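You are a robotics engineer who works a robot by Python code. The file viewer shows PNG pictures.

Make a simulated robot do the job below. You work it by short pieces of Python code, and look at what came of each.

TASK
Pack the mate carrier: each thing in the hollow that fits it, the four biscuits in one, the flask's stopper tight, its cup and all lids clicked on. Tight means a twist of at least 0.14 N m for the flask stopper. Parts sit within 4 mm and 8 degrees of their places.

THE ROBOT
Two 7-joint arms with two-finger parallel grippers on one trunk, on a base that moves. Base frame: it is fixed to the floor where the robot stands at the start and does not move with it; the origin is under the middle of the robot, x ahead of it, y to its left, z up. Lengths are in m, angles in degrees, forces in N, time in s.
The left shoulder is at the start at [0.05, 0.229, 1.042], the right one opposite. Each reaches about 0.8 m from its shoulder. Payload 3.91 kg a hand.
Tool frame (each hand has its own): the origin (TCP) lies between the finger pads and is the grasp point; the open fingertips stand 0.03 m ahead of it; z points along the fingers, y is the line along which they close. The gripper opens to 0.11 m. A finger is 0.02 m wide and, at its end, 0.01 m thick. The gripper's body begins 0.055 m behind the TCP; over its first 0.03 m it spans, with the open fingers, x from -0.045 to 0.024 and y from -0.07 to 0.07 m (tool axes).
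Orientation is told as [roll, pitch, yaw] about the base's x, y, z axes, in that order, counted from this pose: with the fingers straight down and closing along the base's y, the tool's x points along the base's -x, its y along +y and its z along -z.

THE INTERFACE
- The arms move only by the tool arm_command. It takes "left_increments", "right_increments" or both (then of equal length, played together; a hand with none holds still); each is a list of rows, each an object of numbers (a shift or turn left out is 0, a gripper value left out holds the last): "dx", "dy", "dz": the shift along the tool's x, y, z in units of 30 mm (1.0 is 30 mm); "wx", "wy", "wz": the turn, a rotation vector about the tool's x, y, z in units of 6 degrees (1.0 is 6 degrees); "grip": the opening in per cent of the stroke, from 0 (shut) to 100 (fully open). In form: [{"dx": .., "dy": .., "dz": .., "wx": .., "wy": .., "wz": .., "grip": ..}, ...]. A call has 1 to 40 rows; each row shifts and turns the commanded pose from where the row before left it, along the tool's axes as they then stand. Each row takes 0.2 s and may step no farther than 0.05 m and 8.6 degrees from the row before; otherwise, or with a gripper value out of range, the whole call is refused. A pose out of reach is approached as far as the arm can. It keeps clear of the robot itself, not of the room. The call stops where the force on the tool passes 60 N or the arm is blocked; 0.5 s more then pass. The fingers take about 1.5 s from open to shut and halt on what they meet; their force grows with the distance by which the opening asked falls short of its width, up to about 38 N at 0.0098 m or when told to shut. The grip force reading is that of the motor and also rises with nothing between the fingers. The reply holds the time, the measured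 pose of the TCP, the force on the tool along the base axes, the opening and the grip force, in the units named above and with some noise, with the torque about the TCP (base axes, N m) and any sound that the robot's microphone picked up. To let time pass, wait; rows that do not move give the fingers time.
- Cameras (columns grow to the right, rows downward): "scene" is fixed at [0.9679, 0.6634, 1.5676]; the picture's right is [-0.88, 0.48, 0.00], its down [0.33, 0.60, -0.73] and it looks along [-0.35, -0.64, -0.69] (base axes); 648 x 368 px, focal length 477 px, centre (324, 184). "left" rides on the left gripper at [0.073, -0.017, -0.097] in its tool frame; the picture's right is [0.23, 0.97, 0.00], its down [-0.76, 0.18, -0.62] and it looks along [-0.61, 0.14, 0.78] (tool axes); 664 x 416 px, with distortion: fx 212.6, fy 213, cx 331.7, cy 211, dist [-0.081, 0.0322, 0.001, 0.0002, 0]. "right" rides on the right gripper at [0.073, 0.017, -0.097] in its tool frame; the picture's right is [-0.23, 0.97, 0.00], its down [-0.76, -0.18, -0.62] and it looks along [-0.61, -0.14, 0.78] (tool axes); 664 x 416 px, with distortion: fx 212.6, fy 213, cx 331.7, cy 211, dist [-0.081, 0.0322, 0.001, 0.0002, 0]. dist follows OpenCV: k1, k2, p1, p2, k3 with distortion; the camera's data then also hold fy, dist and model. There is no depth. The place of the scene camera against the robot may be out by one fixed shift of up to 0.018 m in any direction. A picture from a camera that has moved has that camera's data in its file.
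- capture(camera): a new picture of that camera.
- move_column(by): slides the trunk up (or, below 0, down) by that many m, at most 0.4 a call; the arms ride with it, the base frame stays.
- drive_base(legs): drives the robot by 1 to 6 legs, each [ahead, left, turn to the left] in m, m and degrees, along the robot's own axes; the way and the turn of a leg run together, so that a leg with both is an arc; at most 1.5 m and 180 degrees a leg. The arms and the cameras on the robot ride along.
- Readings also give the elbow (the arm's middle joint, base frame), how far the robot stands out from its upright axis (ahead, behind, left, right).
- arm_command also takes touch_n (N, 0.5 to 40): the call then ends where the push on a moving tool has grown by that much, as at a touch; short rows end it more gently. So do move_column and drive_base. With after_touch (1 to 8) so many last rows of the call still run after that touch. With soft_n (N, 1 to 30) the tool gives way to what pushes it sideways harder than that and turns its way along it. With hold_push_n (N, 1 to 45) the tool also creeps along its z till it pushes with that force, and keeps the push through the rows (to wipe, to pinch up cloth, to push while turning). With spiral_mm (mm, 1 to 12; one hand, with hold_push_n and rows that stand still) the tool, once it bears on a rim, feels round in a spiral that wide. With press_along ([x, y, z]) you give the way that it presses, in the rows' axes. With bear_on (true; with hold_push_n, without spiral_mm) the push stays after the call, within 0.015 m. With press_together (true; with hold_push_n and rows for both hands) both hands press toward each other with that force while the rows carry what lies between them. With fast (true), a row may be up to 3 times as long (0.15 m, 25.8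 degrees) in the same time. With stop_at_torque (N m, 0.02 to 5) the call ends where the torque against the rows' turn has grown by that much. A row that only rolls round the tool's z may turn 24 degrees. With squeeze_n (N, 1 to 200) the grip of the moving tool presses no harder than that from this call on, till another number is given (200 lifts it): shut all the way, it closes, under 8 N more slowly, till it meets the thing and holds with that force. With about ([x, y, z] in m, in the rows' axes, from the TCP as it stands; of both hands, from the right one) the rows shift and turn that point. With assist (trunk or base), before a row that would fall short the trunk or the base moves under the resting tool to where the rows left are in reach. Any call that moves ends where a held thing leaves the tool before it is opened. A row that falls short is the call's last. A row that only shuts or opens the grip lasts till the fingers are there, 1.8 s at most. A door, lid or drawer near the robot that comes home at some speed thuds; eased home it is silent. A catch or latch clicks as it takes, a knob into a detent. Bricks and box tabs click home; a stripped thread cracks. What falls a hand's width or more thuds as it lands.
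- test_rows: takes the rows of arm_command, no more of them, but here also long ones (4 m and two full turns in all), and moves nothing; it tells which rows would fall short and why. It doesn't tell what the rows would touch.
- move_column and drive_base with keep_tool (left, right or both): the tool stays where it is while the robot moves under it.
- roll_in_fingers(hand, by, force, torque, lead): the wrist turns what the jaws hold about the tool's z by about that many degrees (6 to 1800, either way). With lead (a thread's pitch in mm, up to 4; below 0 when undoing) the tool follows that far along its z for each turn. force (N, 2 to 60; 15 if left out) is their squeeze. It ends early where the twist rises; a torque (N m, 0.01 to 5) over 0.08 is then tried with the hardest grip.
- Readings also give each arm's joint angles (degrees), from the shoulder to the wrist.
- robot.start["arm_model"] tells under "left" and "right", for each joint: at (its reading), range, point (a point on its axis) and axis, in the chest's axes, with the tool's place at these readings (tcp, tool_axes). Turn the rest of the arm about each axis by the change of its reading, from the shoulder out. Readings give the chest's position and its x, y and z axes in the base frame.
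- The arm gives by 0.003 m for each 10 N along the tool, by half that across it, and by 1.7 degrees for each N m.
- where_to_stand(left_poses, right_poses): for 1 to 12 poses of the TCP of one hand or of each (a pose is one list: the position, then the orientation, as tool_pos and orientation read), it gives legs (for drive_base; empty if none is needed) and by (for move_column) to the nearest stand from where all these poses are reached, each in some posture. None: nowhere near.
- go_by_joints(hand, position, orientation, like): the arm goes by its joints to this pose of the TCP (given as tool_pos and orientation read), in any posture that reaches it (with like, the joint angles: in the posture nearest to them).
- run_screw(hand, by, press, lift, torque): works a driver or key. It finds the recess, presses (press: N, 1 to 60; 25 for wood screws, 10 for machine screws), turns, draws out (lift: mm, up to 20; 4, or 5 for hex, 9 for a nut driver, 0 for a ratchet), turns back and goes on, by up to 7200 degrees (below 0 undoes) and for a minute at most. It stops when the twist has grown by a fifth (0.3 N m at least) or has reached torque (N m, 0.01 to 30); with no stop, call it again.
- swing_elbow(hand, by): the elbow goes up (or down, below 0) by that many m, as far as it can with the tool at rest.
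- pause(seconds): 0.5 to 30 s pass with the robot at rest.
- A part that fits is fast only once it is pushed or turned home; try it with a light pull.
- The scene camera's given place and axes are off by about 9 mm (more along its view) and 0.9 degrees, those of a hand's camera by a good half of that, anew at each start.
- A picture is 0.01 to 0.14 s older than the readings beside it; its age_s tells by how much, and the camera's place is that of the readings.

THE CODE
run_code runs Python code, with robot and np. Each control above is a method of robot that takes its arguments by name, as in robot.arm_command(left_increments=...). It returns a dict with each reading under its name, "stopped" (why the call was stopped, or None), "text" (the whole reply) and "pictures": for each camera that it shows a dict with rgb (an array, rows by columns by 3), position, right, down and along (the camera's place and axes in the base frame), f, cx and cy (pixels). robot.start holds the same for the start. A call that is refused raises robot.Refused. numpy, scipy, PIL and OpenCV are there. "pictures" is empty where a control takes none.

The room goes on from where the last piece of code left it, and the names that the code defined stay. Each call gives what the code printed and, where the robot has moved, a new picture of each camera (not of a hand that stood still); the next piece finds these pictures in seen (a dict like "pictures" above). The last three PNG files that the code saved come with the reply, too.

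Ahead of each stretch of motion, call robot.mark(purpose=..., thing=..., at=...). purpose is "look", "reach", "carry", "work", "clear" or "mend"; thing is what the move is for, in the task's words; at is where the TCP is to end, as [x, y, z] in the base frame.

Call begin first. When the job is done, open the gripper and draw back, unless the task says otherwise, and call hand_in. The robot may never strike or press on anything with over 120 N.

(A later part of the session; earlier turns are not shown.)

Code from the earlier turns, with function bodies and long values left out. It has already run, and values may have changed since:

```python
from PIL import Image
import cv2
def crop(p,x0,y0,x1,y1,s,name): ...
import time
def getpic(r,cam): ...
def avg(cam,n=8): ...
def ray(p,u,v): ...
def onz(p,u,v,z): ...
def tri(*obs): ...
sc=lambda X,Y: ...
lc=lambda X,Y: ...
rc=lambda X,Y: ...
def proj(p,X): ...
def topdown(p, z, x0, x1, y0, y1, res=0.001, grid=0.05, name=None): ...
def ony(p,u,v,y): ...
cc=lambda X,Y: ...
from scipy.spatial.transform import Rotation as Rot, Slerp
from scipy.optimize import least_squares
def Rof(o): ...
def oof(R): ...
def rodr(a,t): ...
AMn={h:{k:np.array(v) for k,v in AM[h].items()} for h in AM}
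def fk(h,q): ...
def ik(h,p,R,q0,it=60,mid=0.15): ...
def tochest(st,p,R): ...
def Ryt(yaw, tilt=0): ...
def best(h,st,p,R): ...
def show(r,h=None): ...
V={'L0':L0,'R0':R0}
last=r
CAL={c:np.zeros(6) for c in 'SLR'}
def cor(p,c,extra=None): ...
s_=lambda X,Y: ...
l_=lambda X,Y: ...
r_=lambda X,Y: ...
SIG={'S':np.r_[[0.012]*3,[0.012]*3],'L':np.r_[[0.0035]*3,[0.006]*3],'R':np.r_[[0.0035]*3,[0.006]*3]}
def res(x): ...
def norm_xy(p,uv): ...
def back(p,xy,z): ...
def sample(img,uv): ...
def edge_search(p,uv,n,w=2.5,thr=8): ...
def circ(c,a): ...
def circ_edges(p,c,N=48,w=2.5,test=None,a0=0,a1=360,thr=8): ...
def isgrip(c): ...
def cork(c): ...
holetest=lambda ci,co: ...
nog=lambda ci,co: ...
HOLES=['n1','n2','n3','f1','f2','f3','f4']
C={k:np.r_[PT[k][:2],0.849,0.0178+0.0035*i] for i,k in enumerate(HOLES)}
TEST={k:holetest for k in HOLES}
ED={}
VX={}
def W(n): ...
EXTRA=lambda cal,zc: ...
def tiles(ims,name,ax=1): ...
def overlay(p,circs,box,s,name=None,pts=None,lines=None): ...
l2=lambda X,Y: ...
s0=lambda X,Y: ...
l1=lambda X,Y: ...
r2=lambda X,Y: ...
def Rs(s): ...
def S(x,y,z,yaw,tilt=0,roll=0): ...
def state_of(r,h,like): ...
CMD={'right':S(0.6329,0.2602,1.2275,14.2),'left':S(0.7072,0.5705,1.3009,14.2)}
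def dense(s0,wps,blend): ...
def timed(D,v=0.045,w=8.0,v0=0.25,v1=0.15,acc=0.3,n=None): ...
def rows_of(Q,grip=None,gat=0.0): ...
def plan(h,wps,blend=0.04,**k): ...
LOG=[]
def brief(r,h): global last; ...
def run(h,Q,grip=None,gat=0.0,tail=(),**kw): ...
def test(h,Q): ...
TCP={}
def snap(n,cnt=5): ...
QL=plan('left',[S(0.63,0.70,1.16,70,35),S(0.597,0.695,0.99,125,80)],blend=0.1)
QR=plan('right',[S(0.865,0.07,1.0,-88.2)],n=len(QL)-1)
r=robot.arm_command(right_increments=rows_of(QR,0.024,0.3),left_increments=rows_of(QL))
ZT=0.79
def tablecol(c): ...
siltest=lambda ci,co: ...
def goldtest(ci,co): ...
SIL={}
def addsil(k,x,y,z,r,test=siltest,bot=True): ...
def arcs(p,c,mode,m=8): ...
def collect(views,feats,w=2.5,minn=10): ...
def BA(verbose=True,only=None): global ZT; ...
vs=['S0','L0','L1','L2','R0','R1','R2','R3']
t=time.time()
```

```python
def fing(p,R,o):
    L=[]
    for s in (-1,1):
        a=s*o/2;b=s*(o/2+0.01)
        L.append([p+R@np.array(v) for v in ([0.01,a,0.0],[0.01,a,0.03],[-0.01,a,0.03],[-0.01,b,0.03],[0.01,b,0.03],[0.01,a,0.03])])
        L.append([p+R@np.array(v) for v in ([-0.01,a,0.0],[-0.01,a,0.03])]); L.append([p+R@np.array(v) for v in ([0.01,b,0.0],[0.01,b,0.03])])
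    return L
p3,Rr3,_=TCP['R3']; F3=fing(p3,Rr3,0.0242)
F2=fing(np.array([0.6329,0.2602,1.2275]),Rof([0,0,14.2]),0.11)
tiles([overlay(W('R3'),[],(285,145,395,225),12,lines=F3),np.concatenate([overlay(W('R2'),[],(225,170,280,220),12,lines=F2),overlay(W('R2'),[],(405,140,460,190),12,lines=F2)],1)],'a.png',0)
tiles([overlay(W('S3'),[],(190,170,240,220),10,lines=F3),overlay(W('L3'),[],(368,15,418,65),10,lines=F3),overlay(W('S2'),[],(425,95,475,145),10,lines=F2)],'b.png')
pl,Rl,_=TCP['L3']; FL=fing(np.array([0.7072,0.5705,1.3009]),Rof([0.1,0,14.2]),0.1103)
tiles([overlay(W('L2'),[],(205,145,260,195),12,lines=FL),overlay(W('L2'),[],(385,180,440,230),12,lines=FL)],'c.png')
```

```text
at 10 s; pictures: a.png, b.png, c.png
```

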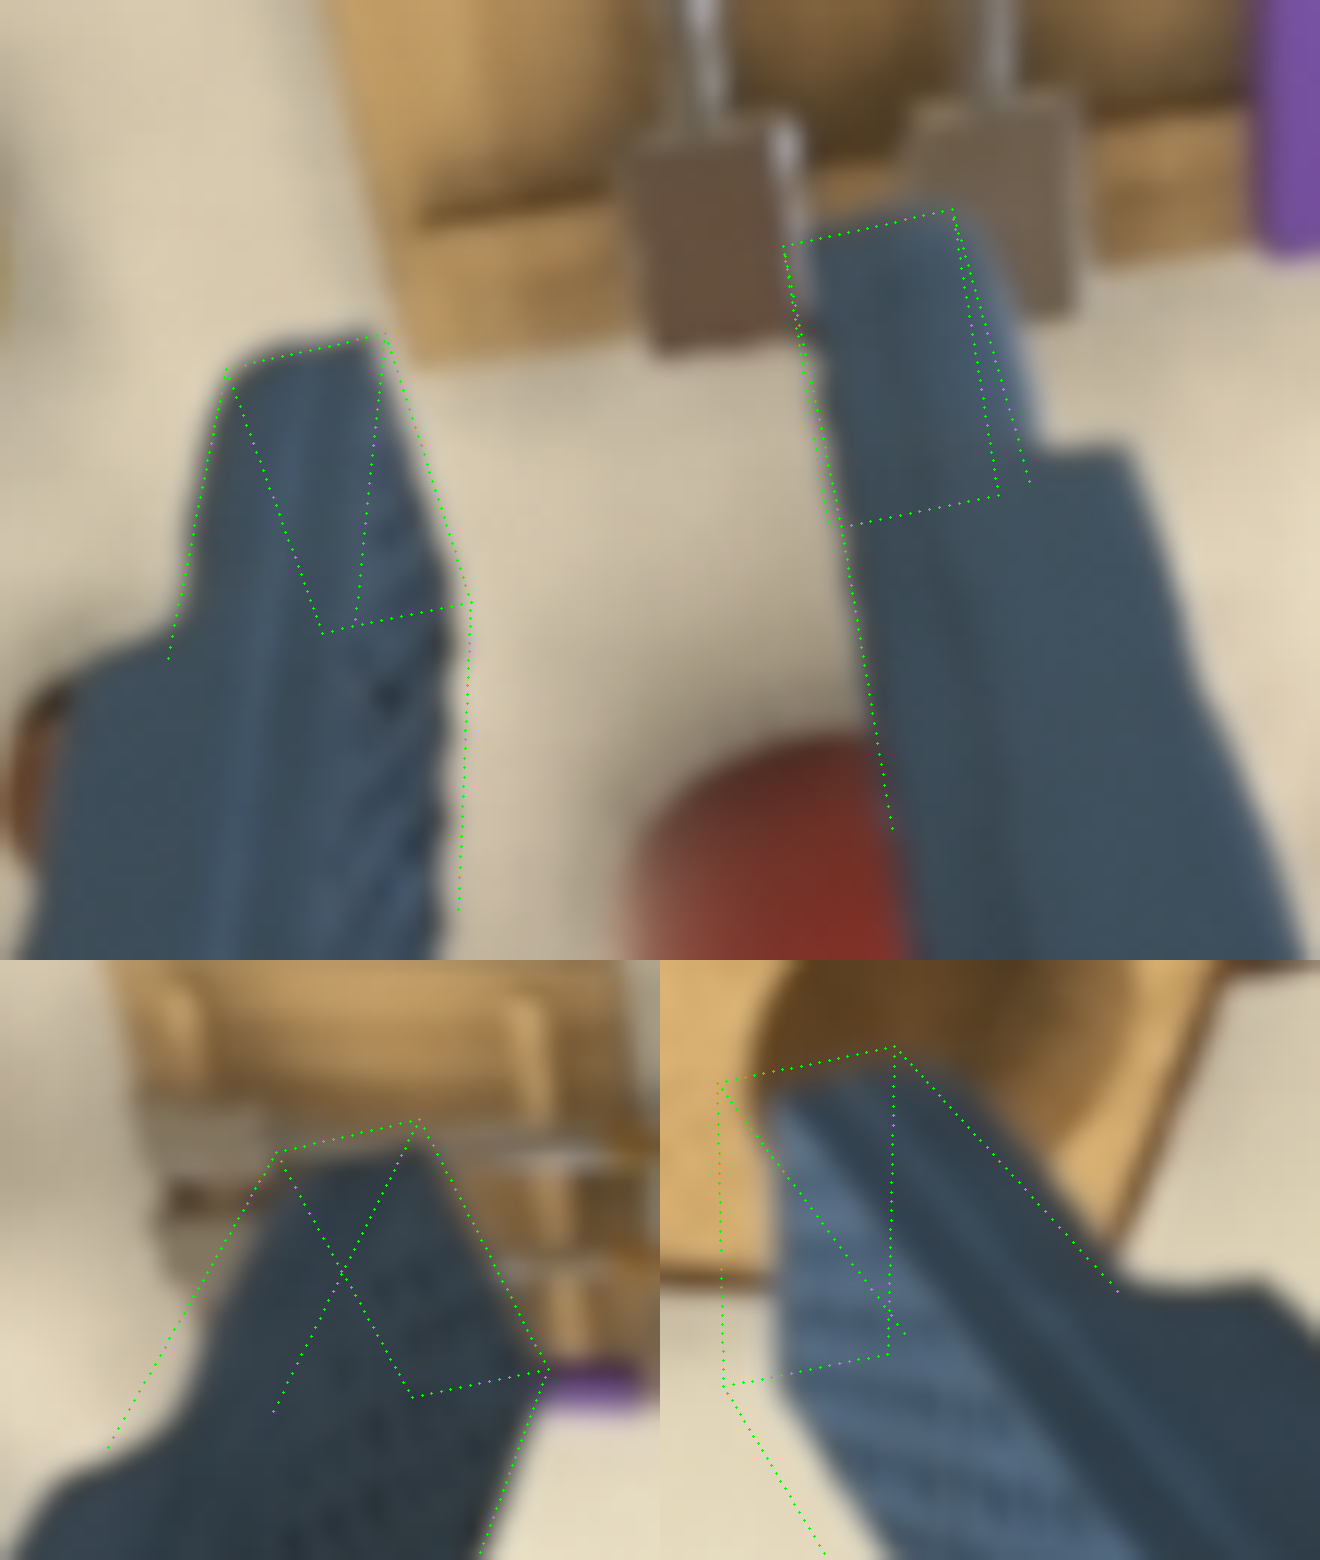

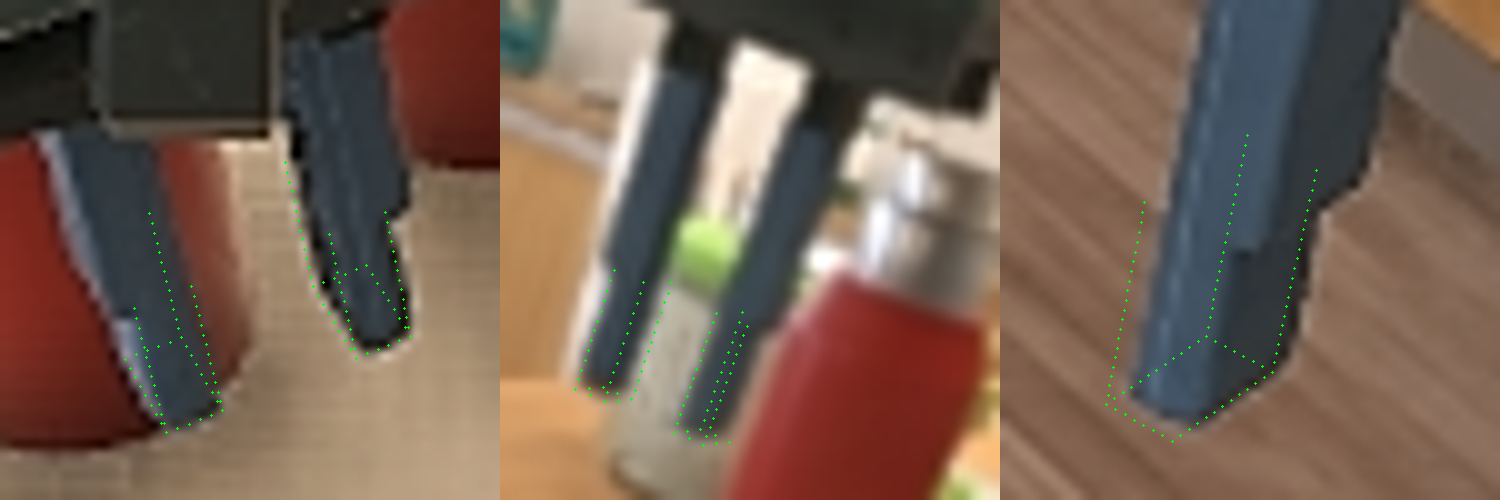

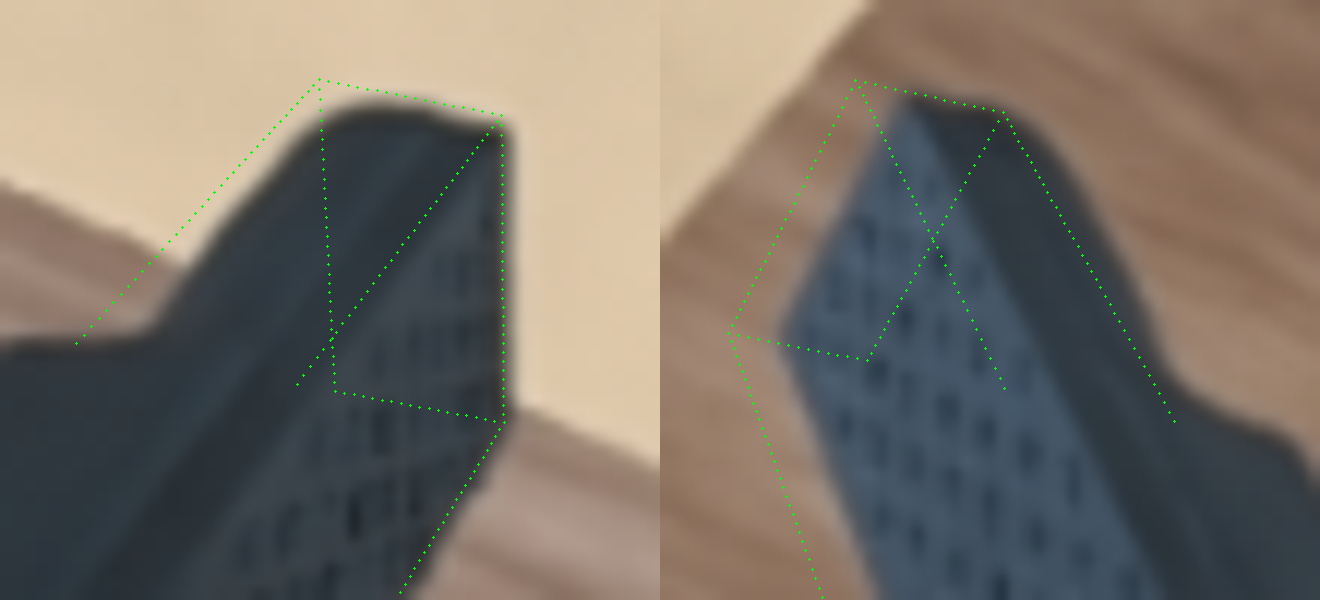

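```python
def Mof(p):
    M=np.stack([p['right'],p['down'],p['along']],1); U,_,Vt=np.linalg.svd(M); return U@Vt
MM={'R':Rot.from_matrix([AMn['right']['tool_axes']@Mof(V['R0']),TCP['R3'][1].T@Mof(V['R3']),Rof([0,0,14.2]).T@Mof(V['R2']),Rof([0,0,0.1]).T@Mof(V['R0'])]).mean().as_matrix(),
    'L':Rot.from_matrix([AMn['left']['tool_axes']@Mof(V['L0']),Rof([0.1,0,14.2]).T@Mof(V['L2'])]).mean().as_matrix()}
MT={'R':np.array([0.073,0.017,-0.0952]),'L':np.array([0.073,-0.017,-0.0967])}
def tcpv(n):
    R=Mof(V[n])@MM[n[0]].T; return V[n]['position']-R@MT[n[0]],R
def fitmodel(model,x0,sig,views,ws=(3,1.5,1.5),thr=6,verbose=True,test=None,cams=None):
    # model(x,cam)-> (X (n,3), T (n,3)): edge points and tangents
    x=np.array(x0,float); x0=x.copy(); sig=np.array(sig,float); cams=cams or {n:W(n) for n in views}
    for w in ws:
        E={}
        for n,p in cams.items():
            X,T=model(x,p); uv=proj(p,X); t=proj(p,X+T*1e-4)-uv; nn=np.stack([t[:,1],-t[:,0]],1); ln=np.linalg.norm(nn,axis=1); nn/=ln[:,None]+1e-15
            e,ok,ci,co=edge_search(p,np.clip(uv,-50,800),nn,w,thr); ok&=(ln>1e-9)&(((X-p['position'])@p['along'])>0.03)
            blue=lambda c:(c[:,2]>c[:,0]*1.2)&(c[:,2]>c[:,1]*1.03)&(c[:,1]>c[:,0]*1.08)&(c[:,2]<c[:,0]*1.9)
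            ok&=test(ci,co) if test else (~blue(ci)&~blue(co))
            if n[0]=='R': ok&=e[:,1]<262-(e[:,0]-195)*0.148
            if n[0]=='L': ok&=(e[:,1]<230+(e[:,0]-165)*0.13)|(e[:,0]<100)
            E[n]=(e,nn,ok)
        def f(x,det=False):
            o={n:((proj(p,model(x,p)[0])-E[n][0])*E[n][1]).sum(1)[E[n][2]] for n,p in cams.items()}
            if det: return o
            rr=np.concatenate(list(o.values()))/0.5
            return np.r_[np.sign(rr)*np.sqrt(2*np.log1p(rr**2/2)),(x-x0)/sig]
        s=least_squares(f,x,x_scale=np.minimum(sig,np.where(sig>0.05,1,0.001))); x=s.x
    sd=np.sqrt(np.diag(np.linalg.inv(s.jac.T@s.jac)))
    if verbose: print(verbose if isinstance(verbose,str) else '',x,'sd',np.round(sd,4),' '.join('%s:%d/%.2f'%(n,len(v),np.sqrt(np.mean(v**2)) if len(v) else 0) for n,v in f(x,True).items()))
    return x
def seg(A,B,n,m=0.12):
    t=np.linspace(m,1-m,n)[:,None]; return A+(B-A)*t,np.tile((B-A)/np.linalg.norm(B-A),(n,1))
def cat(L): return np.concatenate([a for a,b in L]),np.concatenate([b for a,b in L])
def uvw(yaw): a=np.radians(yaw); return np.array([np.cos(a),np.sin(a),0]),np.array([-np.sin(a),np.cos(a),0]),np.array([0,0,1.])
def boxsil(c,u,v,L,Wd,th,p,ns=(10,5),skip=()):
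    out=[]
    for i,(d,h,e,l,n) in enumerate([(u,L/2,v,Wd/2,ns[1]),(-u,L/2,-v,Wd/2,ns[1]),(v,Wd/2,-u,L/2,ns[0]),(-v,Wd/2,u,L/2,ns[0])]):
        m=c+d*h; m=m+[0,0,(-th/2 if (p['position']-m)@d>0 else th/2)]
        if i not in skip: out.append(seg(m-e*l,m+e*l,n,0.2 if l<0.012 else 0.08))
    return out
def strawm(x,p):
    # x: middle x,y,z, yaw of head direction, length, radius, head width
    u,v,w=uvw(x[3]); c=x[:3]; L=x[4]; r=x[5]
    n=np.cross(u,p['position']-c); n/=np.linalg.norm(n)
    out=[seg(c-u*L/2+s*n*r,c+u*(L/2-0.03)+s*n*r,25,0.04) for s in (1,-1)]
    e=c-u*L/2; e=e+w*(-r if (p['position']-e)@(-u)>0 else r)*0.9; out.append(seg(e-v*0.001,e+v*0.001,4))
    return cat(out+boxsil(c+u*(L/2-0.015),u,v,0.03,x[6],2*r,p,(6,5),skip=(1,)))
def barm(x,p):
    u,v,w=uvw(x[3]); return cat(boxsil(x[:3],u,v,x[4],x[5],x[6],p,(25,4)))
def slotm(x,p):
    u,v,w=uvw(x[3]); c=x[:3]; L=x[4]
    return cat(boxsil(c-u*0.017,u,v,L-0.034,x[5],0,p,(25,4),skip=(0,))+boxsil(c+u*(L/2-0.017),u,v,0.034,x[6],0,p,(6,5),skip=(1,)))
ZC=C['f1'][2]
sA=fitmodel(strawm,[0.870,0.069,0.820,-88,0.152,0.003,0.02],[.01,.01,.01,5,.005,.001,.002],['S0','R3','L2','L1'],verbose='strawA')
sB=fitmodel(strawm,[0.903,0.068,0.820,-88,0.152,0.003,0.02],[.01,.01,.01,5,.005,.001,.002],['S0','R3','L2','L1'],verbose='strawB')
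bar=fitmodel(barm,[0.940,0.046,0.820,-88,0.109,0.009,0.008],[.01,.01,.01,5,.005,.003,.003],['S0','R3','L2','L1'],verbose='bar',test=lambda a,b:np.ones(len(a),bool))
sv=['S0','L0','L1','R2','L2','L3']
sl1=fitmodel(slotm,[0.596,0.266,ZC,92,0.156,0.01,0.024],[.01,.01,1e-5,5,.005,.003,.003],sv,verbose='slot1')
sl2=fitmodel(slotm,[0.602,0.446,ZC,92,0.156,0.01,0.024],[.01,.01,1e-5,5,.005,.003,.003],sv,verbose='slot2')
sl3=fitmodel(barm,[0.570,0.357,ZC,92,0.113,0.013,0],[.01,.01,1e-5,5,.005,.003,1e-6],sv,verbose='slot3')
def ovm(n,items,box,s,name=None,cam=None):
    p=cam or W(n); im=overlay(p,[],box,s); x0,y0=int(box[0]),int(box[1])
    for m,x in items:
        X,T=m(x,p)
        for u,v in np.clip((proj(p,X[np.linalg.norm(T,axis=1)>0])+.5-[x0,y0])*s,-5000,5000): cv2.circle(im,(int(u),int(v)),1,(0,255,0),-1)
    if name: Image.fromarray(im).save(name)
    return im
it=[(strawm,sA),(strawm,sB),(barm,bar)]
tiles([ovm('R3',it,(295,45,415,185),7),ovm('S0',it,(168,214,258,312),10)],'a.png')
ovm('L3',[(slotm,sl1),(slotm,sl2),(barm,sl3)],(345,130,455,220),12,'b.png');
```

```text
strawA [  0.8716   0.0678   0.8209 -91.259    0.153    0.0006   0.018 ] sd [0.0001 0.0002 0.0004 0.1544 0.0004 0.0001 0.0007] S0:51/0.74 R3:57/0.67 L2:53/0.72 L1:63/0.58
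strawB [  0.9036   0.066    0.8214 -91.9409   0.1562   0.       0.0212] sd [0.0001 0.0003 0.0003 0.1039 0.0005 0.0001 0.0005] S0:56/0.70 R3:54/0.14 L2:58/0.50 L1:64/0.57
bar [  0.9401   0.0474   0.8261 -92.1455   0.1114   0.0112  -0.0033] sd [0.0001 0.0003 0.0003 0.1612 0.0005 0.0002 0.0007] S0:57/0.39 R3:54/0.25 L2:58/0.22 L1:40/0.57
slot1 [ 0.5958  0.2661  0.8584 88.0267  0.1562  0.0104  0.0252] sd [0.0001 0.0002 0.     0.0885 0.0004 0.0001 0.0003] S0:71/0.18 L0:71/0.15 L1:71/0.20 R2:71/0.24 L2:0/0.00 L3:69/0.44
slot2 [ 0.6019  0.4463  0.8584 88.0106  0.1561  0.0103  0.0252] sd [0.0001 0.0002 0.     0.082  0.0004 0.0001 0.0003] S0:51/0.18 L0:71/0.16 L1:71/0.17 R2:71/0.22 L2:33/0.18 L3:71/0.20
slot3 [ 0.5697  0.3572  0.8584 88.0378  0.1127  0.0135  0.    ] sd [0.0001 0.0002 0.     0.1321 0.0004 0.0001 0.    ] S0:58/0.17 L0:58/0.16 L1:58/0.16 R2:58/0.20 L2:0/0.00 L3:57/0.22
at 10 s; pictures: a.png, b.png
```

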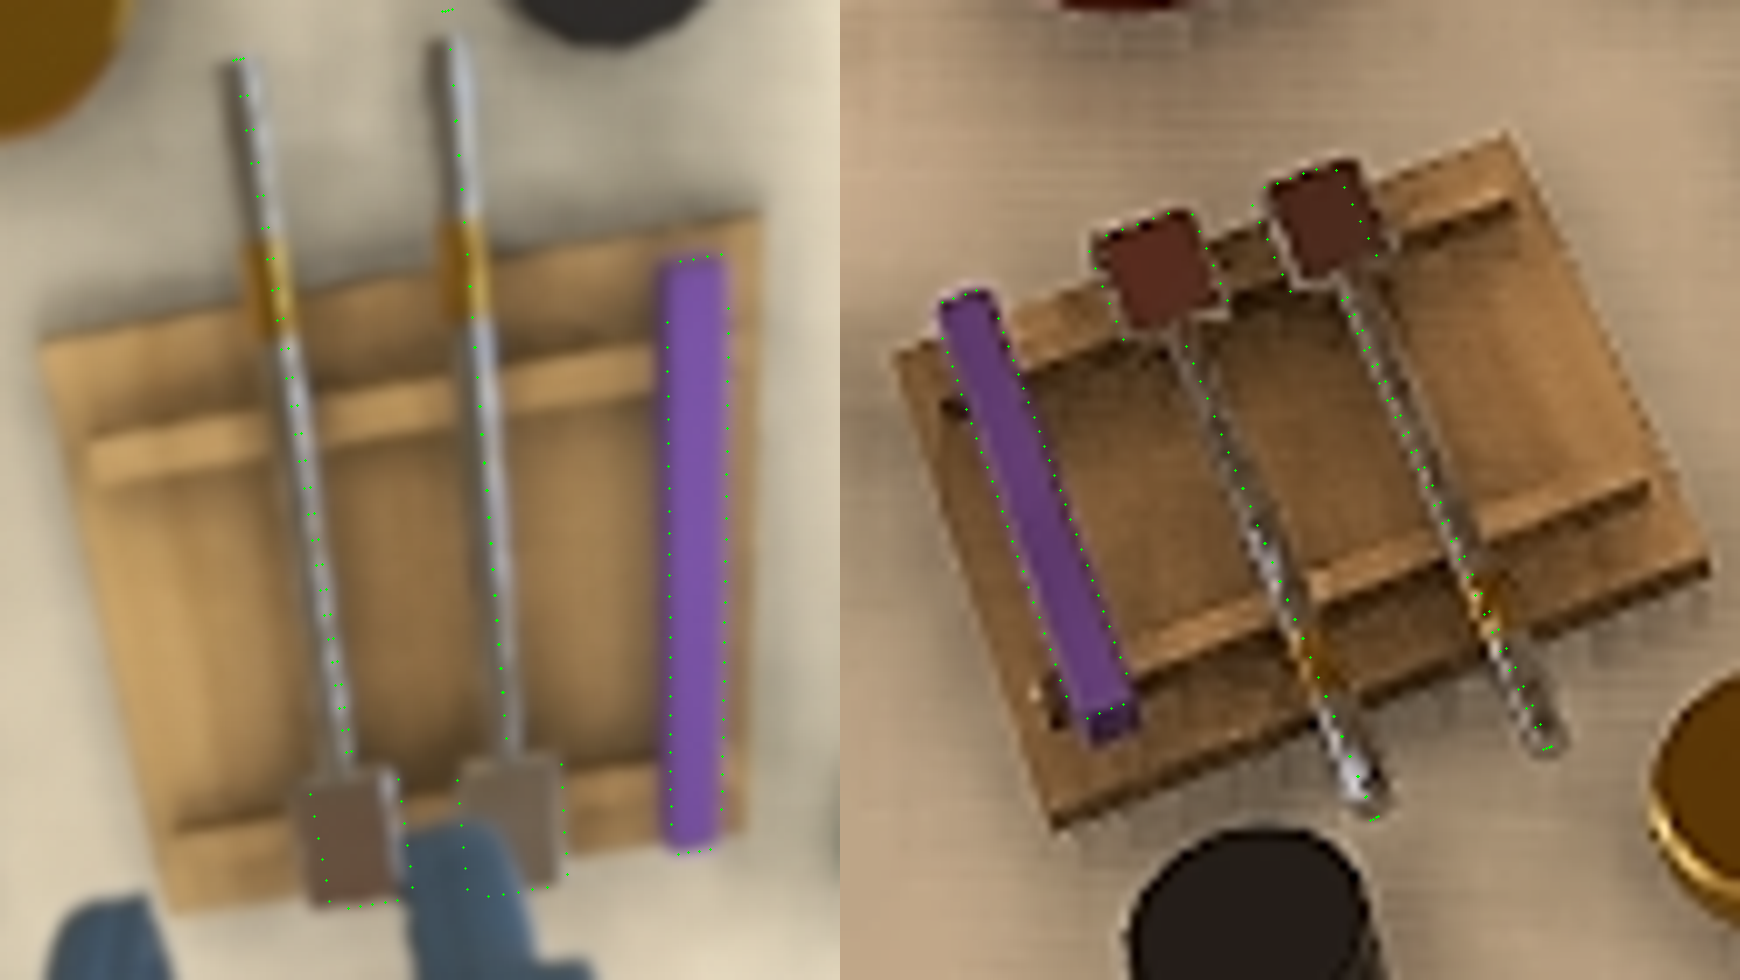

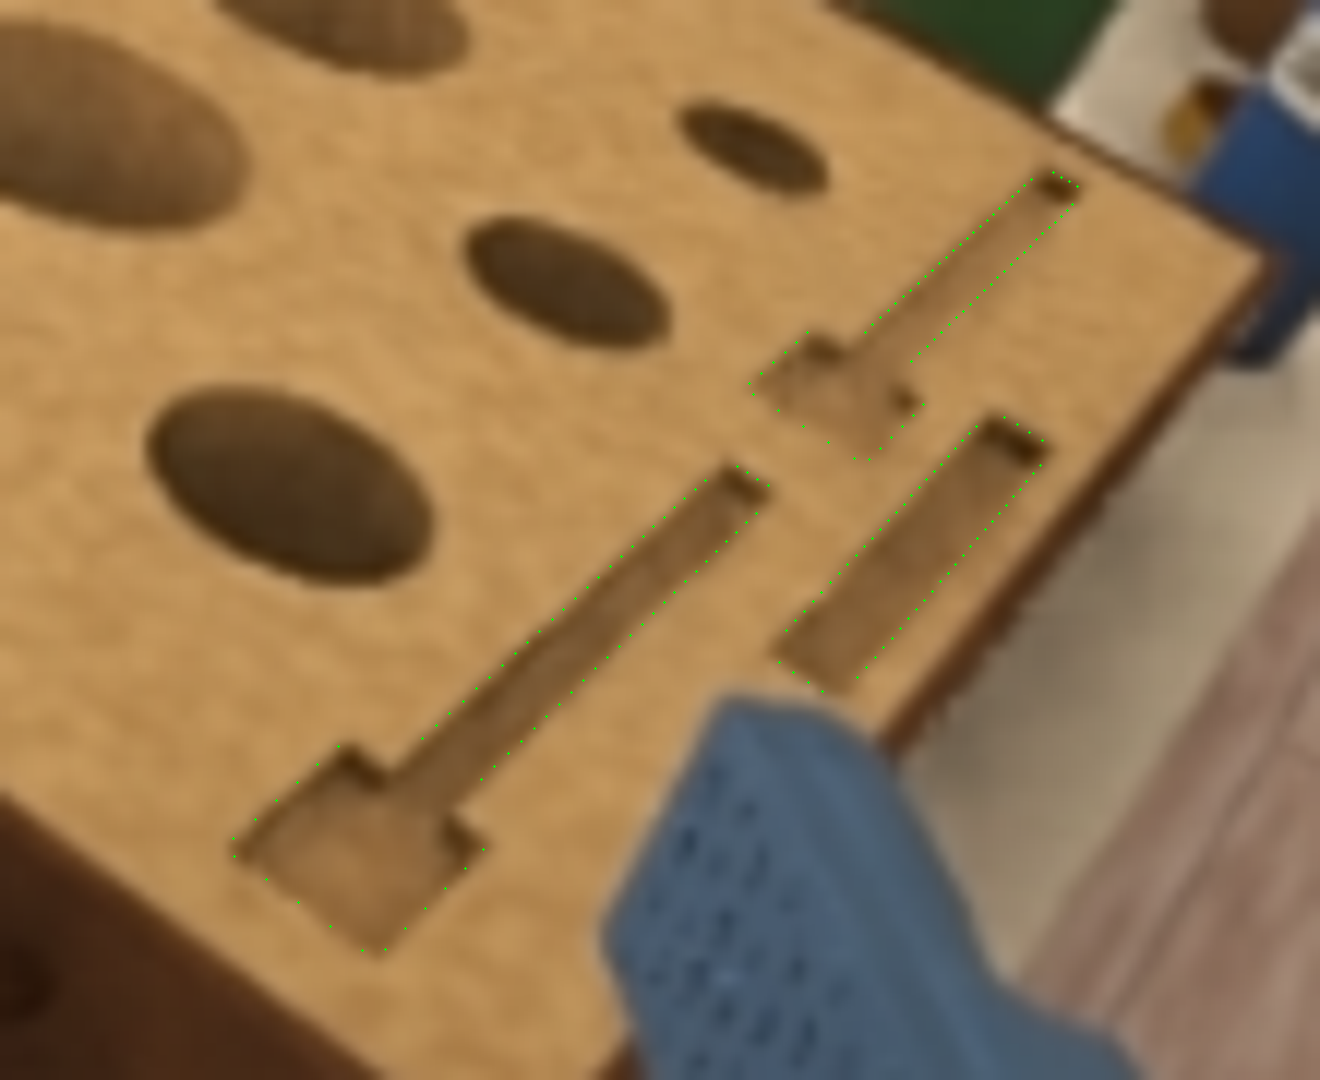

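```python
NV={'R':3,'L':3,'S':3}
def look(c='R',cnt=5,sync=True):
    NV[c]+=1; n=c+str(NV[c]); cam={'S':'scene','L':'left','R':'right'}[c]; V[n]=avg(cam,cnt)
    if c!='S':
        p,R=tcpv(n); m=state_of({cam+'_tool_pos':p,cam+'_orientation':oof(R)},cam,CMD[cam])
        if sync:
            print(n,'tcp',m[:3],np.round(m[3:],2),'vs cmd mm',np.round((m-CMD[cam])[:3]*1e3,1),np.round((m-CMD[cam])[3:],2),'vs reading',np.round((p-last[cam+'_tool_pos'])*1e3,1))
            CMD[cam]=m
    return n
def go(wps,h='right',blend=0.04,grip=None,gat=0.0,tail=(),pk={},**kw):
    Q=plan(h,wps,blend,**pk); t=test(h,Q)
    if t!='every row is in reach': raise RuntimeError(t)
    return run(h,Q,grip,gat,tail,**kw)
def grip(o,h='right',**kw):
    r=robot.arm_command(**{h+'_increments':[{'grip':float(o/0.11*100)}]},**kw); brief(r,h); return r
look(cnt=1)
u,v,w=uvw(-92); gA=np.array([0.8712,0.0678,0.821])+u*0.014
robot.mark(purpose='reach',thing='straw (bombilla)',at=[gA[0],gA[1],0.8478])
go([S(gA[0],gA[1],0.90,-92),S(gA[0],gA[1],0.8478,-92)],blend=[(0.06,0.025)],pk=dict(v=0.035))
nR=look(); nS=look('S')
```

```text
R4 tcp [0.8634 0.0698 0.9986] [-88.12  -0.19  -0.05] vs cmd mm [-1.6 -0.2 -1.4] [ 0.08 -0.19 -0.05] vs reading [-0.1  0.2 -0.2]
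right t 11.3 stop: None | pos [0.8718 0.0547 0.8479] [-91.7   0.1  -0.1] dev mm [1.1 0.9 0.1] F [-0.5, 0.1, -0.2] T [-0.01, 0.0, 0.0] open 0.0242 gf 0.1 
   elbow [0.6504, -0.1084, 1.1506] q [86.5, 50.8, -110.0, 76.2, -86.5, 67.3, -48.9] chest z 1.1711
   >> right joints allow a turn about the tool's z of: [220.0, -120.0]
R5 tcp [0.8723 0.0547 0.8479] [-91.83   0.19  -0.06] vs cmd mm [1.6 0.9 0.1] [ 0.17  0.19 -0.06] vs reading [ 0.5 -0.   0. ]
at 11 s; pictures: scene, right
```

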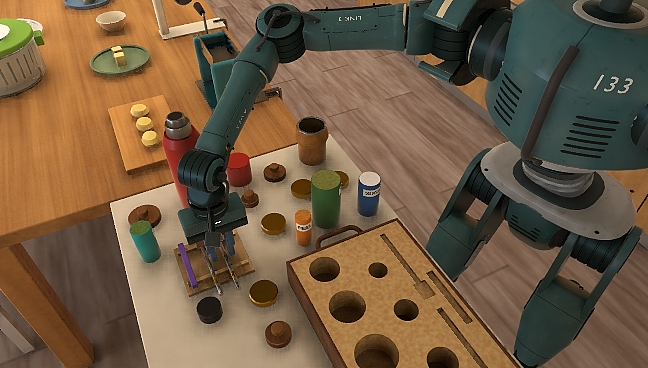

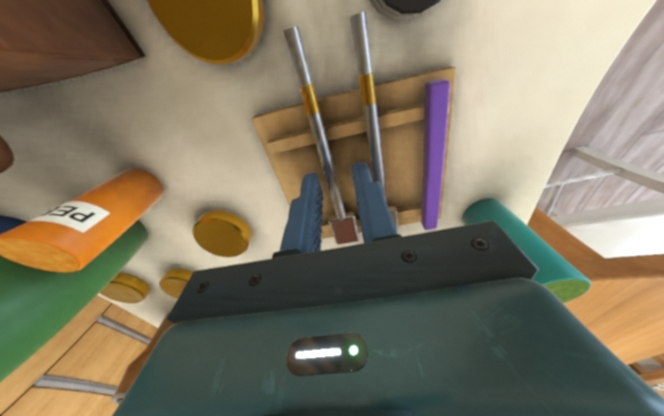

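```python
OFF=np.array([0.0,-0.0007,0.0013,-0.25,0,0.11]); OFFS=[np.array([1.6e-3,0.2e-3,1.4e-3,-0.08,0.19,0.05]),OFF.copy()]
def look(c='R',cnt=5,sync=True):
    global OFF
    NV[c]+=1; n=c+str(NV[c]); cam={'S':'scene','L':'left','R':'right'}[c]; V[n]=avg(cam,cnt)
    if c!='S' and sync:
        p,R=tcpv(n); m=state_of({cam+'_tool_pos':p,cam+'_orientation':oof(R)},cam,CMD[cam])
        if c=='R': OFF=OFF+CMD[cam]-m; OFFS.append(OFF.copy())
        print(n,'tcp',m[:3],np.round(m[3:],2),'vs cmd mm',np.round((m-CMD[cam])[:3]*1e3,1),np.round((m-CMD[cam])[3:],2),'vs reading',np.round((p-last[cam+'_tool_pos'])*1e3,1),'OFF',np.round(OFF*[1e3,1e3,1e3,1,1,1],1))
        CMD[cam]=m
    return n
collect(['R5'],['b3','b3_b','b4','teal_b','stopper'],3); BA(only=['R5','R3'])
anyt=lambda a,b:np.ones(len(a),bool)
sA=fitmodel(strawm,[0.8712,0.068,0.821,-92,0.152,0.003,0.021],[.002,.002,.002,1,.001,.0001,.0003],['R5','R3','S0'],ws=(1.5,1.2),verbose='strawA')
sB=fitmodel(strawm,[0.9036,0.065,0.821,-92,0.152,0.003,0.021],[.002,.002,.002,1,.001,.0001,.0003],['R5','R3','S0'],ws=(1.5,1.2),verbose='strawB')
bar=fitmodel(barm,[0.940,0.0485,0.8225,-92,0.109,0.009,0.008],[.002,.002,.002,1,.001,.0005,.0005],['R5','R3','S0','L2'],ws=(1.5,1.2),verbose='bar',test=anyt)
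it=[(strawm,sA),(strawm,sB),(barm,bar)]
ovm('R5',it,(240,0,480,260),5,'a.png')
tiles([topdown(W(n),0.821,0.85,0.96,-0.02,0.16,0.00025,0.01) for n in ('R5','R3','S0')],'b.png',0)
```

```text
ZT 0.801190579598467 zc 0.85830439967383
S [-0.4117  4.4725  7.9712] [-0.2362 -0.5548  0.2261] sd [1.35 1.18 0.84] [0.07 0.08 0.05] bias 0.05
L [ 4.0297 -0.1101 -6.9529] [-0.0385  0.3064  0.1902] sd [0.42 0.39 0.69] [0.04 0.03 0.04] bias -0.13
R [ -3.2966   3.3402 -11.2794] [-0.0177  0.0143  0.5285] sd [0.33 0.41 0.62] [0.05 0.03 0.03] bias -0.33
b1 [ 0.5664 -0.0303  0.814   0.0259] sd [0.33 0.27 0.74 0.19]
b2 [ 0.6487 -0.0446  0.8141  0.0258] sd [0.32 0.29 0.71 0.21]
b3 [0.7493 0.0203 0.814  0.0259] sd [0.32 0.29 0.67 0.2 ]
b4 [0.8348 0.1675 0.8132 0.0262] sd [0.33 0.3  0.71 0.17]
f1 [0.7281 0.206  0.8583 0.0276] sd [0.3  0.25 0.53 0.08]
f2 [0.731  0.2914 0.8583 0.031 ] sd [0.33 0.26 0.53 0.08]
f3 [0.7342 0.3864 0.8583 0.0346] sd [0.36 0.28 0.53 0.08]
f4 [0.7376 0.4885 0.8583 0.0382] sd [0.4  0.32 0.53 0.09]
gourd_in [ 0.5764 -0.1372  0.8995  0.0288] sd [0.33 0.32 0.64 0.1 ]
n1 [0.6455 0.2542 0.8583 0.0168] sd [0.32 0.24 0.53 0.09]
n2 [0.6486 0.3444 0.8583 0.0204] sd [0.35 0.25 0.53 0.08]
n3 [0.652  0.4445 0.8583 0.024 ] sd [0.38 0.28 0.53 0.08]
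orange [0.7108 0.0872 0.8775 0.0162] sd [0.45 0.42 1.02 0.51]
stopper [0.9339 0.1551 0.8208 0.0214] sd [0.35 0.36 0.79 0.2 ]
sugar [0.5514 0.0751 0.8928 0.0215] sd [0.31 0.24 0.59 0.08]
teal [ 0.995  -0.0265  0.8849  0.0185] sd [0.43 0.52 1.   0.3 ]
yerba [0.6428 0.0558 0.9165 0.029 ] sd [0.31 0.26 0.58 0.1 ]
R3 [-0.07 -0.35 -0.5   0.3   0.09  0.14] f1:25/0.20 sugar:48/0.25 yerba:38/0.50 b1:12/0.15 b1_b:12/0.21 b2:23/0.28 b2_b:15/0.40 b3:24/0.18 b3_b:17/0.38 b4:24/0.31 stopper:19/0.15 teal:13/0.29 teal_b:18/0.21
R5 [0.03 0.03 0.48 0.01 0.04 0.24] b3:24/0.24 b3_b:16/0.35 b4:11/0.22 teal_b:20/0.24
strawA [  0.8704   0.0684   0.8194 -92.0147   0.1521   0.0028   0.0208] sd [0.0001 0.0003 0.0006 0.0741 0.0005 0.0001 0.0002] R5:45/0.50 R3:45/0.37 S0:47/0.33
strawB [  0.9036   0.0656   0.8207 -91.5543   0.1515   0.0032   0.021 ] sd [0.0001 0.0003 0.0005 0.0835 0.0005 0.0001 0.0002] R5:31/0.27 R3:41/0.37 S0:51/0.52
bar [  0.9401   0.048    0.8218 -92.1838   0.1097   0.0106   0.0081] sd [0.0001 0.0002 0.0003 0.1014 0.0004 0.0002 0.0004] R5:49/0.34 R3:42/0.48 S0:58/0.37 L2:39/0.23
at 11 s; pictures: a.png, b.png
```

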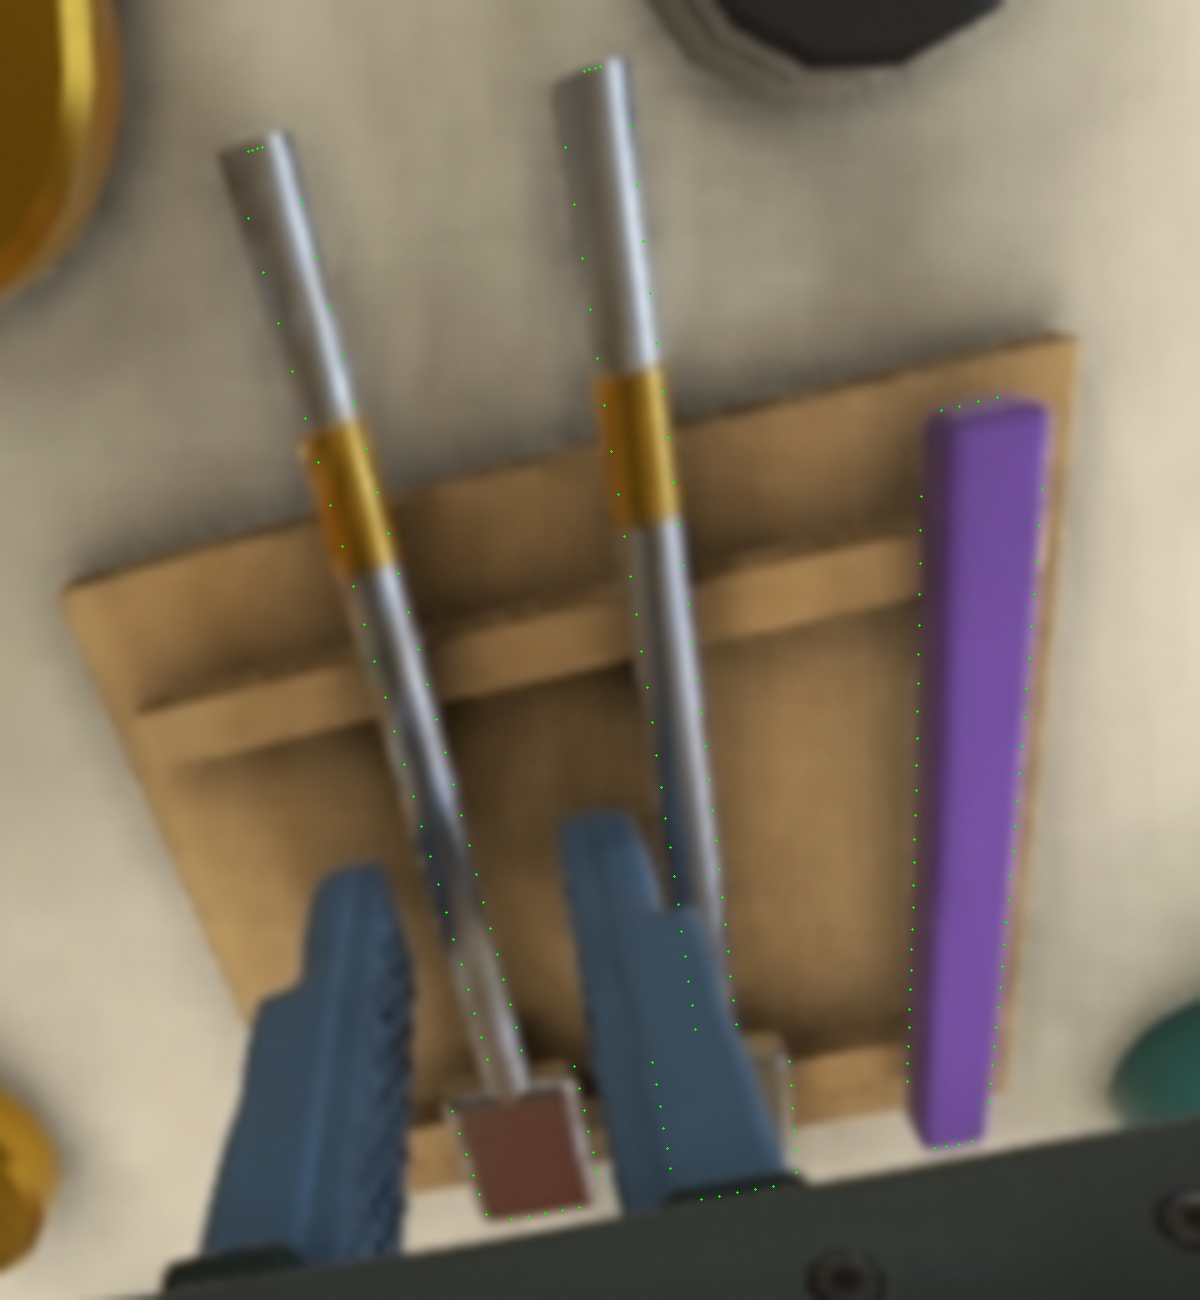

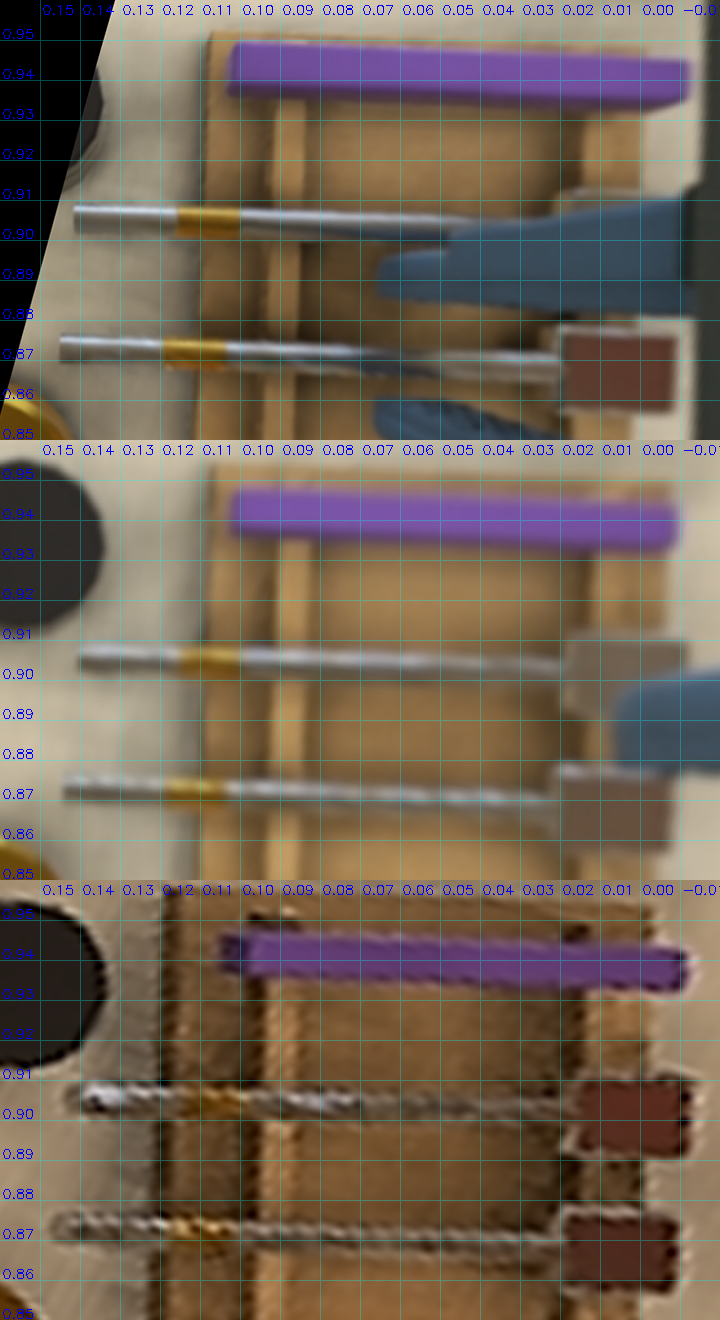

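```python
Q=plan('right',[S(0.8700,0.0545,0.8470,-92)],n=2)
run('right',Q,tail=[{'grip':0}],squeeze_n=14)
nG=look()
if 0.002<last['right_opening']<0.008:
    u=uvw(88)[0]; t2=sl2[:3]+u*0.0138
    robot.mark(purpose='carry',thing='straw (bombilla)',at=[t2[0],t2[1],ZC+0.031])
    c=CMD['right']
    go([S(c[0],c[1],0.955,-92),S(t2[0],t2[1],0.955,88),S(t2[0],t2[1],ZC+0.040,88)],blend=[(0.08,0.08),(0.08,0.045)])
    nR=look(); nS=look('S'); nL=look('L')
```

```text
right t 13.3 stop: None | pos [0.8702 0.0548 0.8469] [-92.3  -0.1   0.1] dev mm [ 0.2  0.3 -0.1] F [0.2, 0.1, 1.1] T [0.0, -0.02, 0.01] open 0.0066 gf 27.7 
   elbow [0.643, -0.1115, 1.1532] q [86.6, 50.9, -110.1, 76.7, -86.8, 67.5, -48.0] chest z 1.1711
   >> right joints allow a turn about the tool's z of: [220.0, -120.0]
R6 tcp [0.8715 0.0556 0.8488] [-92.32  -0.17   0.16] vs cmd mm [1.5 1.1 1.8] [-0.32 -0.17  0.16] vs reading [1.3 0.8 1.9] OFF [-1.5 -1.8 -0.5  0.1  0.2 -0. ]
right t 19.2 stop: None | pos [0.601  0.4596 0.8995] [88.   0.1  0.1] dev mm [-1.3 -0.5  1.1] F [-0.7, 0.9, -0.3] T [0.01, -0.04, -0.02] open 0.0066 gf 27.1 
   elbow [0.6737, 0.175, 1.1585] q [88.4, -3.5, -103.4, 90.6, -91.8, 76.7, -159.4] chest z 1.1726
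   >> right joints allow a turn about the tool's z of: [330.0, -10.0]
R7 tcp [0.6    0.4598 0.9007] [88.08 -0.05  0.17] vs cmd mm [-2.3 -0.3  2.3] [ 0.08 -0.05  0.17] vs reading [-1.   0.2  1.2] OFF [ 0.8 -1.5 -2.8 -0.   0.2 -0.2]
L4 tcp [0.5963 0.6967 0.9905] [125.98  79.82  -0.9 ] vs cmd mm [-0.7  1.7  0.5] [ 0.98 -0.18 -0.9 ] vs reading [-1.1  3.6 -1. ] OFF [ 0.8 -1.5 -2.8 -0.   0.2 -0.2]
at 19 s; pictures: scene, right
```

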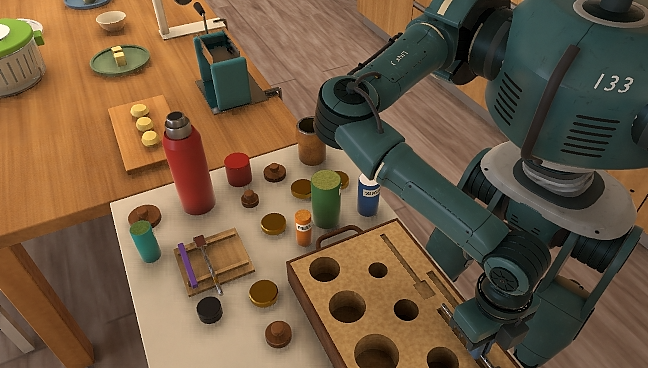

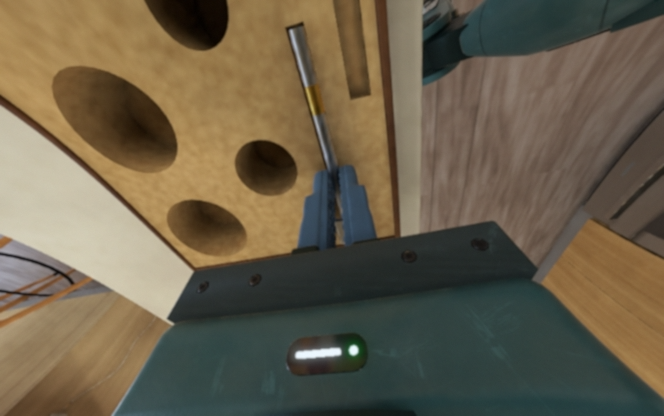

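```python
def cork(c): return (c[:,0]>105)&(c[:,0]>c[:,2]*1.6)&(c[:,1]>c[:,0]*0.62)
collect(['R7'],HOLES,5); collect(['R6'],['b3','b3_b','b4','teal_b'],4); BA(False); collect(['R7'],HOLES,2); BA(only=['R5','R6','R3','R7','R2'])
sv=['S0','L0','L1','R2','L2','L3']; ZC=C['f1'][2]
for s_ in (sl1,sl2,sl3): s_[2]=ZC
sl1=fitmodel(slotm,sl1,[.01,.01,1e-5,5,.005,.003,.003],sv,verbose='slot1')
sl2=fitmodel(slotm,sl2,[.01,.01,1e-5,5,.005,.003,.003],sv,verbose='slot2')
sl3=fitmodel(barm,sl3,[.01,.01,1e-5,5,.005,.003,1e-6],sv+['R7'],verbose='slot3')
g6=fitmodel(strawm,[0.8712,0.0684,0.8205,-92.3,0.152,0.003,0.021],[.002,.002,.0003,1,.0001,.0001,.0003],['R6'],ws=(2.5,1.5),verbose='in R6')
def carry(X,a,b):
    A,B=W(a),W(b); return B['position']+Mof(B)@Mof(A).T@(np.array(X)-A['position'])
h7=np.r_[carry(g6[:3],'R6','R7'),88,g6[4:]]; print(h7, carry(g6[:3]+uvw(g6[3])[0]*0.076,'R6','R7'),carry(g6[:3]-uvw(g6[3])[0]*0.076,'R6','R7'))
tiles([ovm('R6',[(strawm,g6)],(270,0,390,260),4.5),ovm('R7',[(strawm,h7),(barm,sl3)],(270,0,390,260),4.5)],'a.png')
ovm('L4',[(strawm,h7)],(345,130,455,220),12,'b.png');
for n in ('R3','R5','R6','R7'):
    q=cor(V[n],np.zeros(6),VX[n]); R=Mof(q)@MM['R'].T; print(n,tcpv(n)[0],'corrected',q['position']-R@MT['R'])
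```

```text
ZT 0.8005833579903435 zc 0.8578936831653369
S [-0.5479  4.1813  9.4041] [-0.2742 -0.5605  0.2451] sd [1.28 1.12 0.7 ] [0.07 0.08 0.05] bias -0.06
L [ 3.5807 -0.4228 -6.2693] [-0.0398  0.3116  0.2145] sd [0.37 0.38 0.52] [0.04 0.03 0.04] bias -0.2
R [-3.8304  3.4618 -9.946 ] [0.0387 0.0567 0.5654] sd [0.2  0.34 0.42] [0.04 0.03 0.03] bias -0.41
b1 [ 0.5666 -0.0305  0.8133  0.0261] sd [0.26 0.25 0.68 0.19]
b2 [ 0.6488 -0.0448  0.8134  0.026 ] sd [0.27 0.26 0.65 0.21]
b3 [0.7492 0.0201 0.8137 0.026 ] sd [0.25 0.24 0.56 0.18]
b4 [0.8348 0.167  0.813  0.0262] sd [0.23 0.21 0.6  0.16]
f1 [0.7282 0.2056 0.8579 0.0277] sd [0.18 0.17 0.43 0.06]
f2 [0.7311 0.2909 0.8579 0.0312] sd [0.19 0.18 0.43 0.07]
f3 [0.7344 0.3859 0.8579 0.0348] sd [0.21 0.18 0.43 0.05]
f4 [0.7379 0.4879 0.8579 0.0384] sd [0.25 0.21 0.43 0.06]
gourd_in [ 0.5766 -0.1374  0.8987  0.0288] sd [0.29 0.31 0.57 0.1 ]
n1 [0.6457 0.2538 0.8579 0.017 ] sd [0.19 0.17 0.43 0.07]
n2 [0.6488 0.344  0.8579 0.0206] sd [0.19 0.17 0.43 0.05]
n3 [0.6522 0.444  0.8579 0.0242] sd [0.22 0.19 0.43 0.05]
orange [0.7109 0.0869 0.8771 0.0163] sd [0.4  0.39 0.97 0.5 ]
stopper [0.9337 0.1547 0.8206 0.0215] sd [0.28 0.28 0.73 0.19]
sugar [0.5516 0.0748 0.892  0.0215] sd [0.23 0.2  0.49 0.08]
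teal [ 0.995  -0.0269  0.8843  0.0187] sd [0.37 0.46 0.91 0.27]
yerba [0.6429 0.0555 0.9158 0.029 ] sd [0.23 0.23 0.48 0.1 ]
R2 [-0.45  0.72 -0.52 -1.29 -0.67 -0.88] n1:48/0.15 n2:48/0.14 n3:48/0.12 f1:48/0.14 f2:48/0.09 f3:48/0.14 f4:32/0.10 sugar:48/0.19 yerba:43/0.41 gourd_in:43/0.47 b1:23/0.13 b1_b:16/0.39 b2:23/0.12 b3:23/0.14 b3_b:11/0.42 b4:23/0.19 stopper:22/0.22 stopper_b:21/0.23 cup_b:17/0.13 orange:10/0.09
R3 [ 0.11 -0.31 -0.84  0.27  0.06  0.21] f1:25/0.14 sugar:48/0.24 yerba:38/0.51 b1:12/0.15 b1_b:12/0.19 b2:23/0.28 b2_b:15/0.40 b3:24/0.22 b3_b:17/0.39 b4:24/0.32 stopper:19/0.14 teal:13/0.35 teal_b:18/0.26
R5 [ 0.26  0.04 -0.01 -0.13  0.09  0.18] b3:24/0.25 b3_b:16/0.35 b4:11/0.21 teal_b:20/0.16
R6 [-0.31 -0.15  0.71  0.26 -0.14  0.05] b3:24/0.26 b4:11/0.31 teal_b:20/0.23
R7 [-0.1   0.04  0.48  0.08  0.5   0.33] n2:23/0.14 n3:48/0.13 f3:48/0.11 f4:48/0.16
slot1 [ 0.5962  0.2657  0.8579 88.0255  0.156   0.0103  0.0251] sd [0.0001 0.0002 0.     0.0886 0.0004 0.0001 0.0003] S0:71/0.18 L0:71/0.15 L1:71/0.19 R2:71/0.24 L2:0/0.00 L3:69/0.44
slot2 [ 0.6023  0.4457  0.8579 87.9995  0.156   0.0103  0.0251] sd [0.0001 0.0002 0.     0.0818 0.0004 0.0001 0.0003] S0:51/0.18 L0:71/0.15 L1:71/0.17 R2:71/0.22 L2:33/0.18 L3:71/0.20
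slot3 [ 0.5701  0.3567  0.8579 88.0916  0.1126  0.0134  0.    ] sd [0.0001 0.0001 0.     0.1024 0.0003 0.0001 0.    ] S0:58/0.19 L0:58/0.16 L1:58/0.15 R2:58/0.20 L2:0/0.00 L3:57/0.23 R7:23/0.15
in R6 [  0.8712   0.0684   0.8206 -92.2376   0.152    0.0033   0.0209] sd [0.0001 0.0001 0.0003 0.1117 0.0001 0.0001 0.0003] R6:41/0.49
[ 0.6002  0.447   0.8728 88.      0.152   0.0033  0.0209] [0.6026 0.523  0.8727] [0.5977 0.3711 0.873 ]
R3 [0.8634 0.0698 0.9986] corrected [0.8637 0.0705 0.9991]
R5 [0.8723 0.0547 0.8479] corrected [0.8725 0.0546 0.848 ]
R6 [0.8715 0.0556 0.8488] corrected [0.8711 0.0554 0.8481]
R7 [0.6    0.4598 0.9007] corrected [0.6001 0.4601 0.9004]
at 19 s; pictures: a.png, b.png
```

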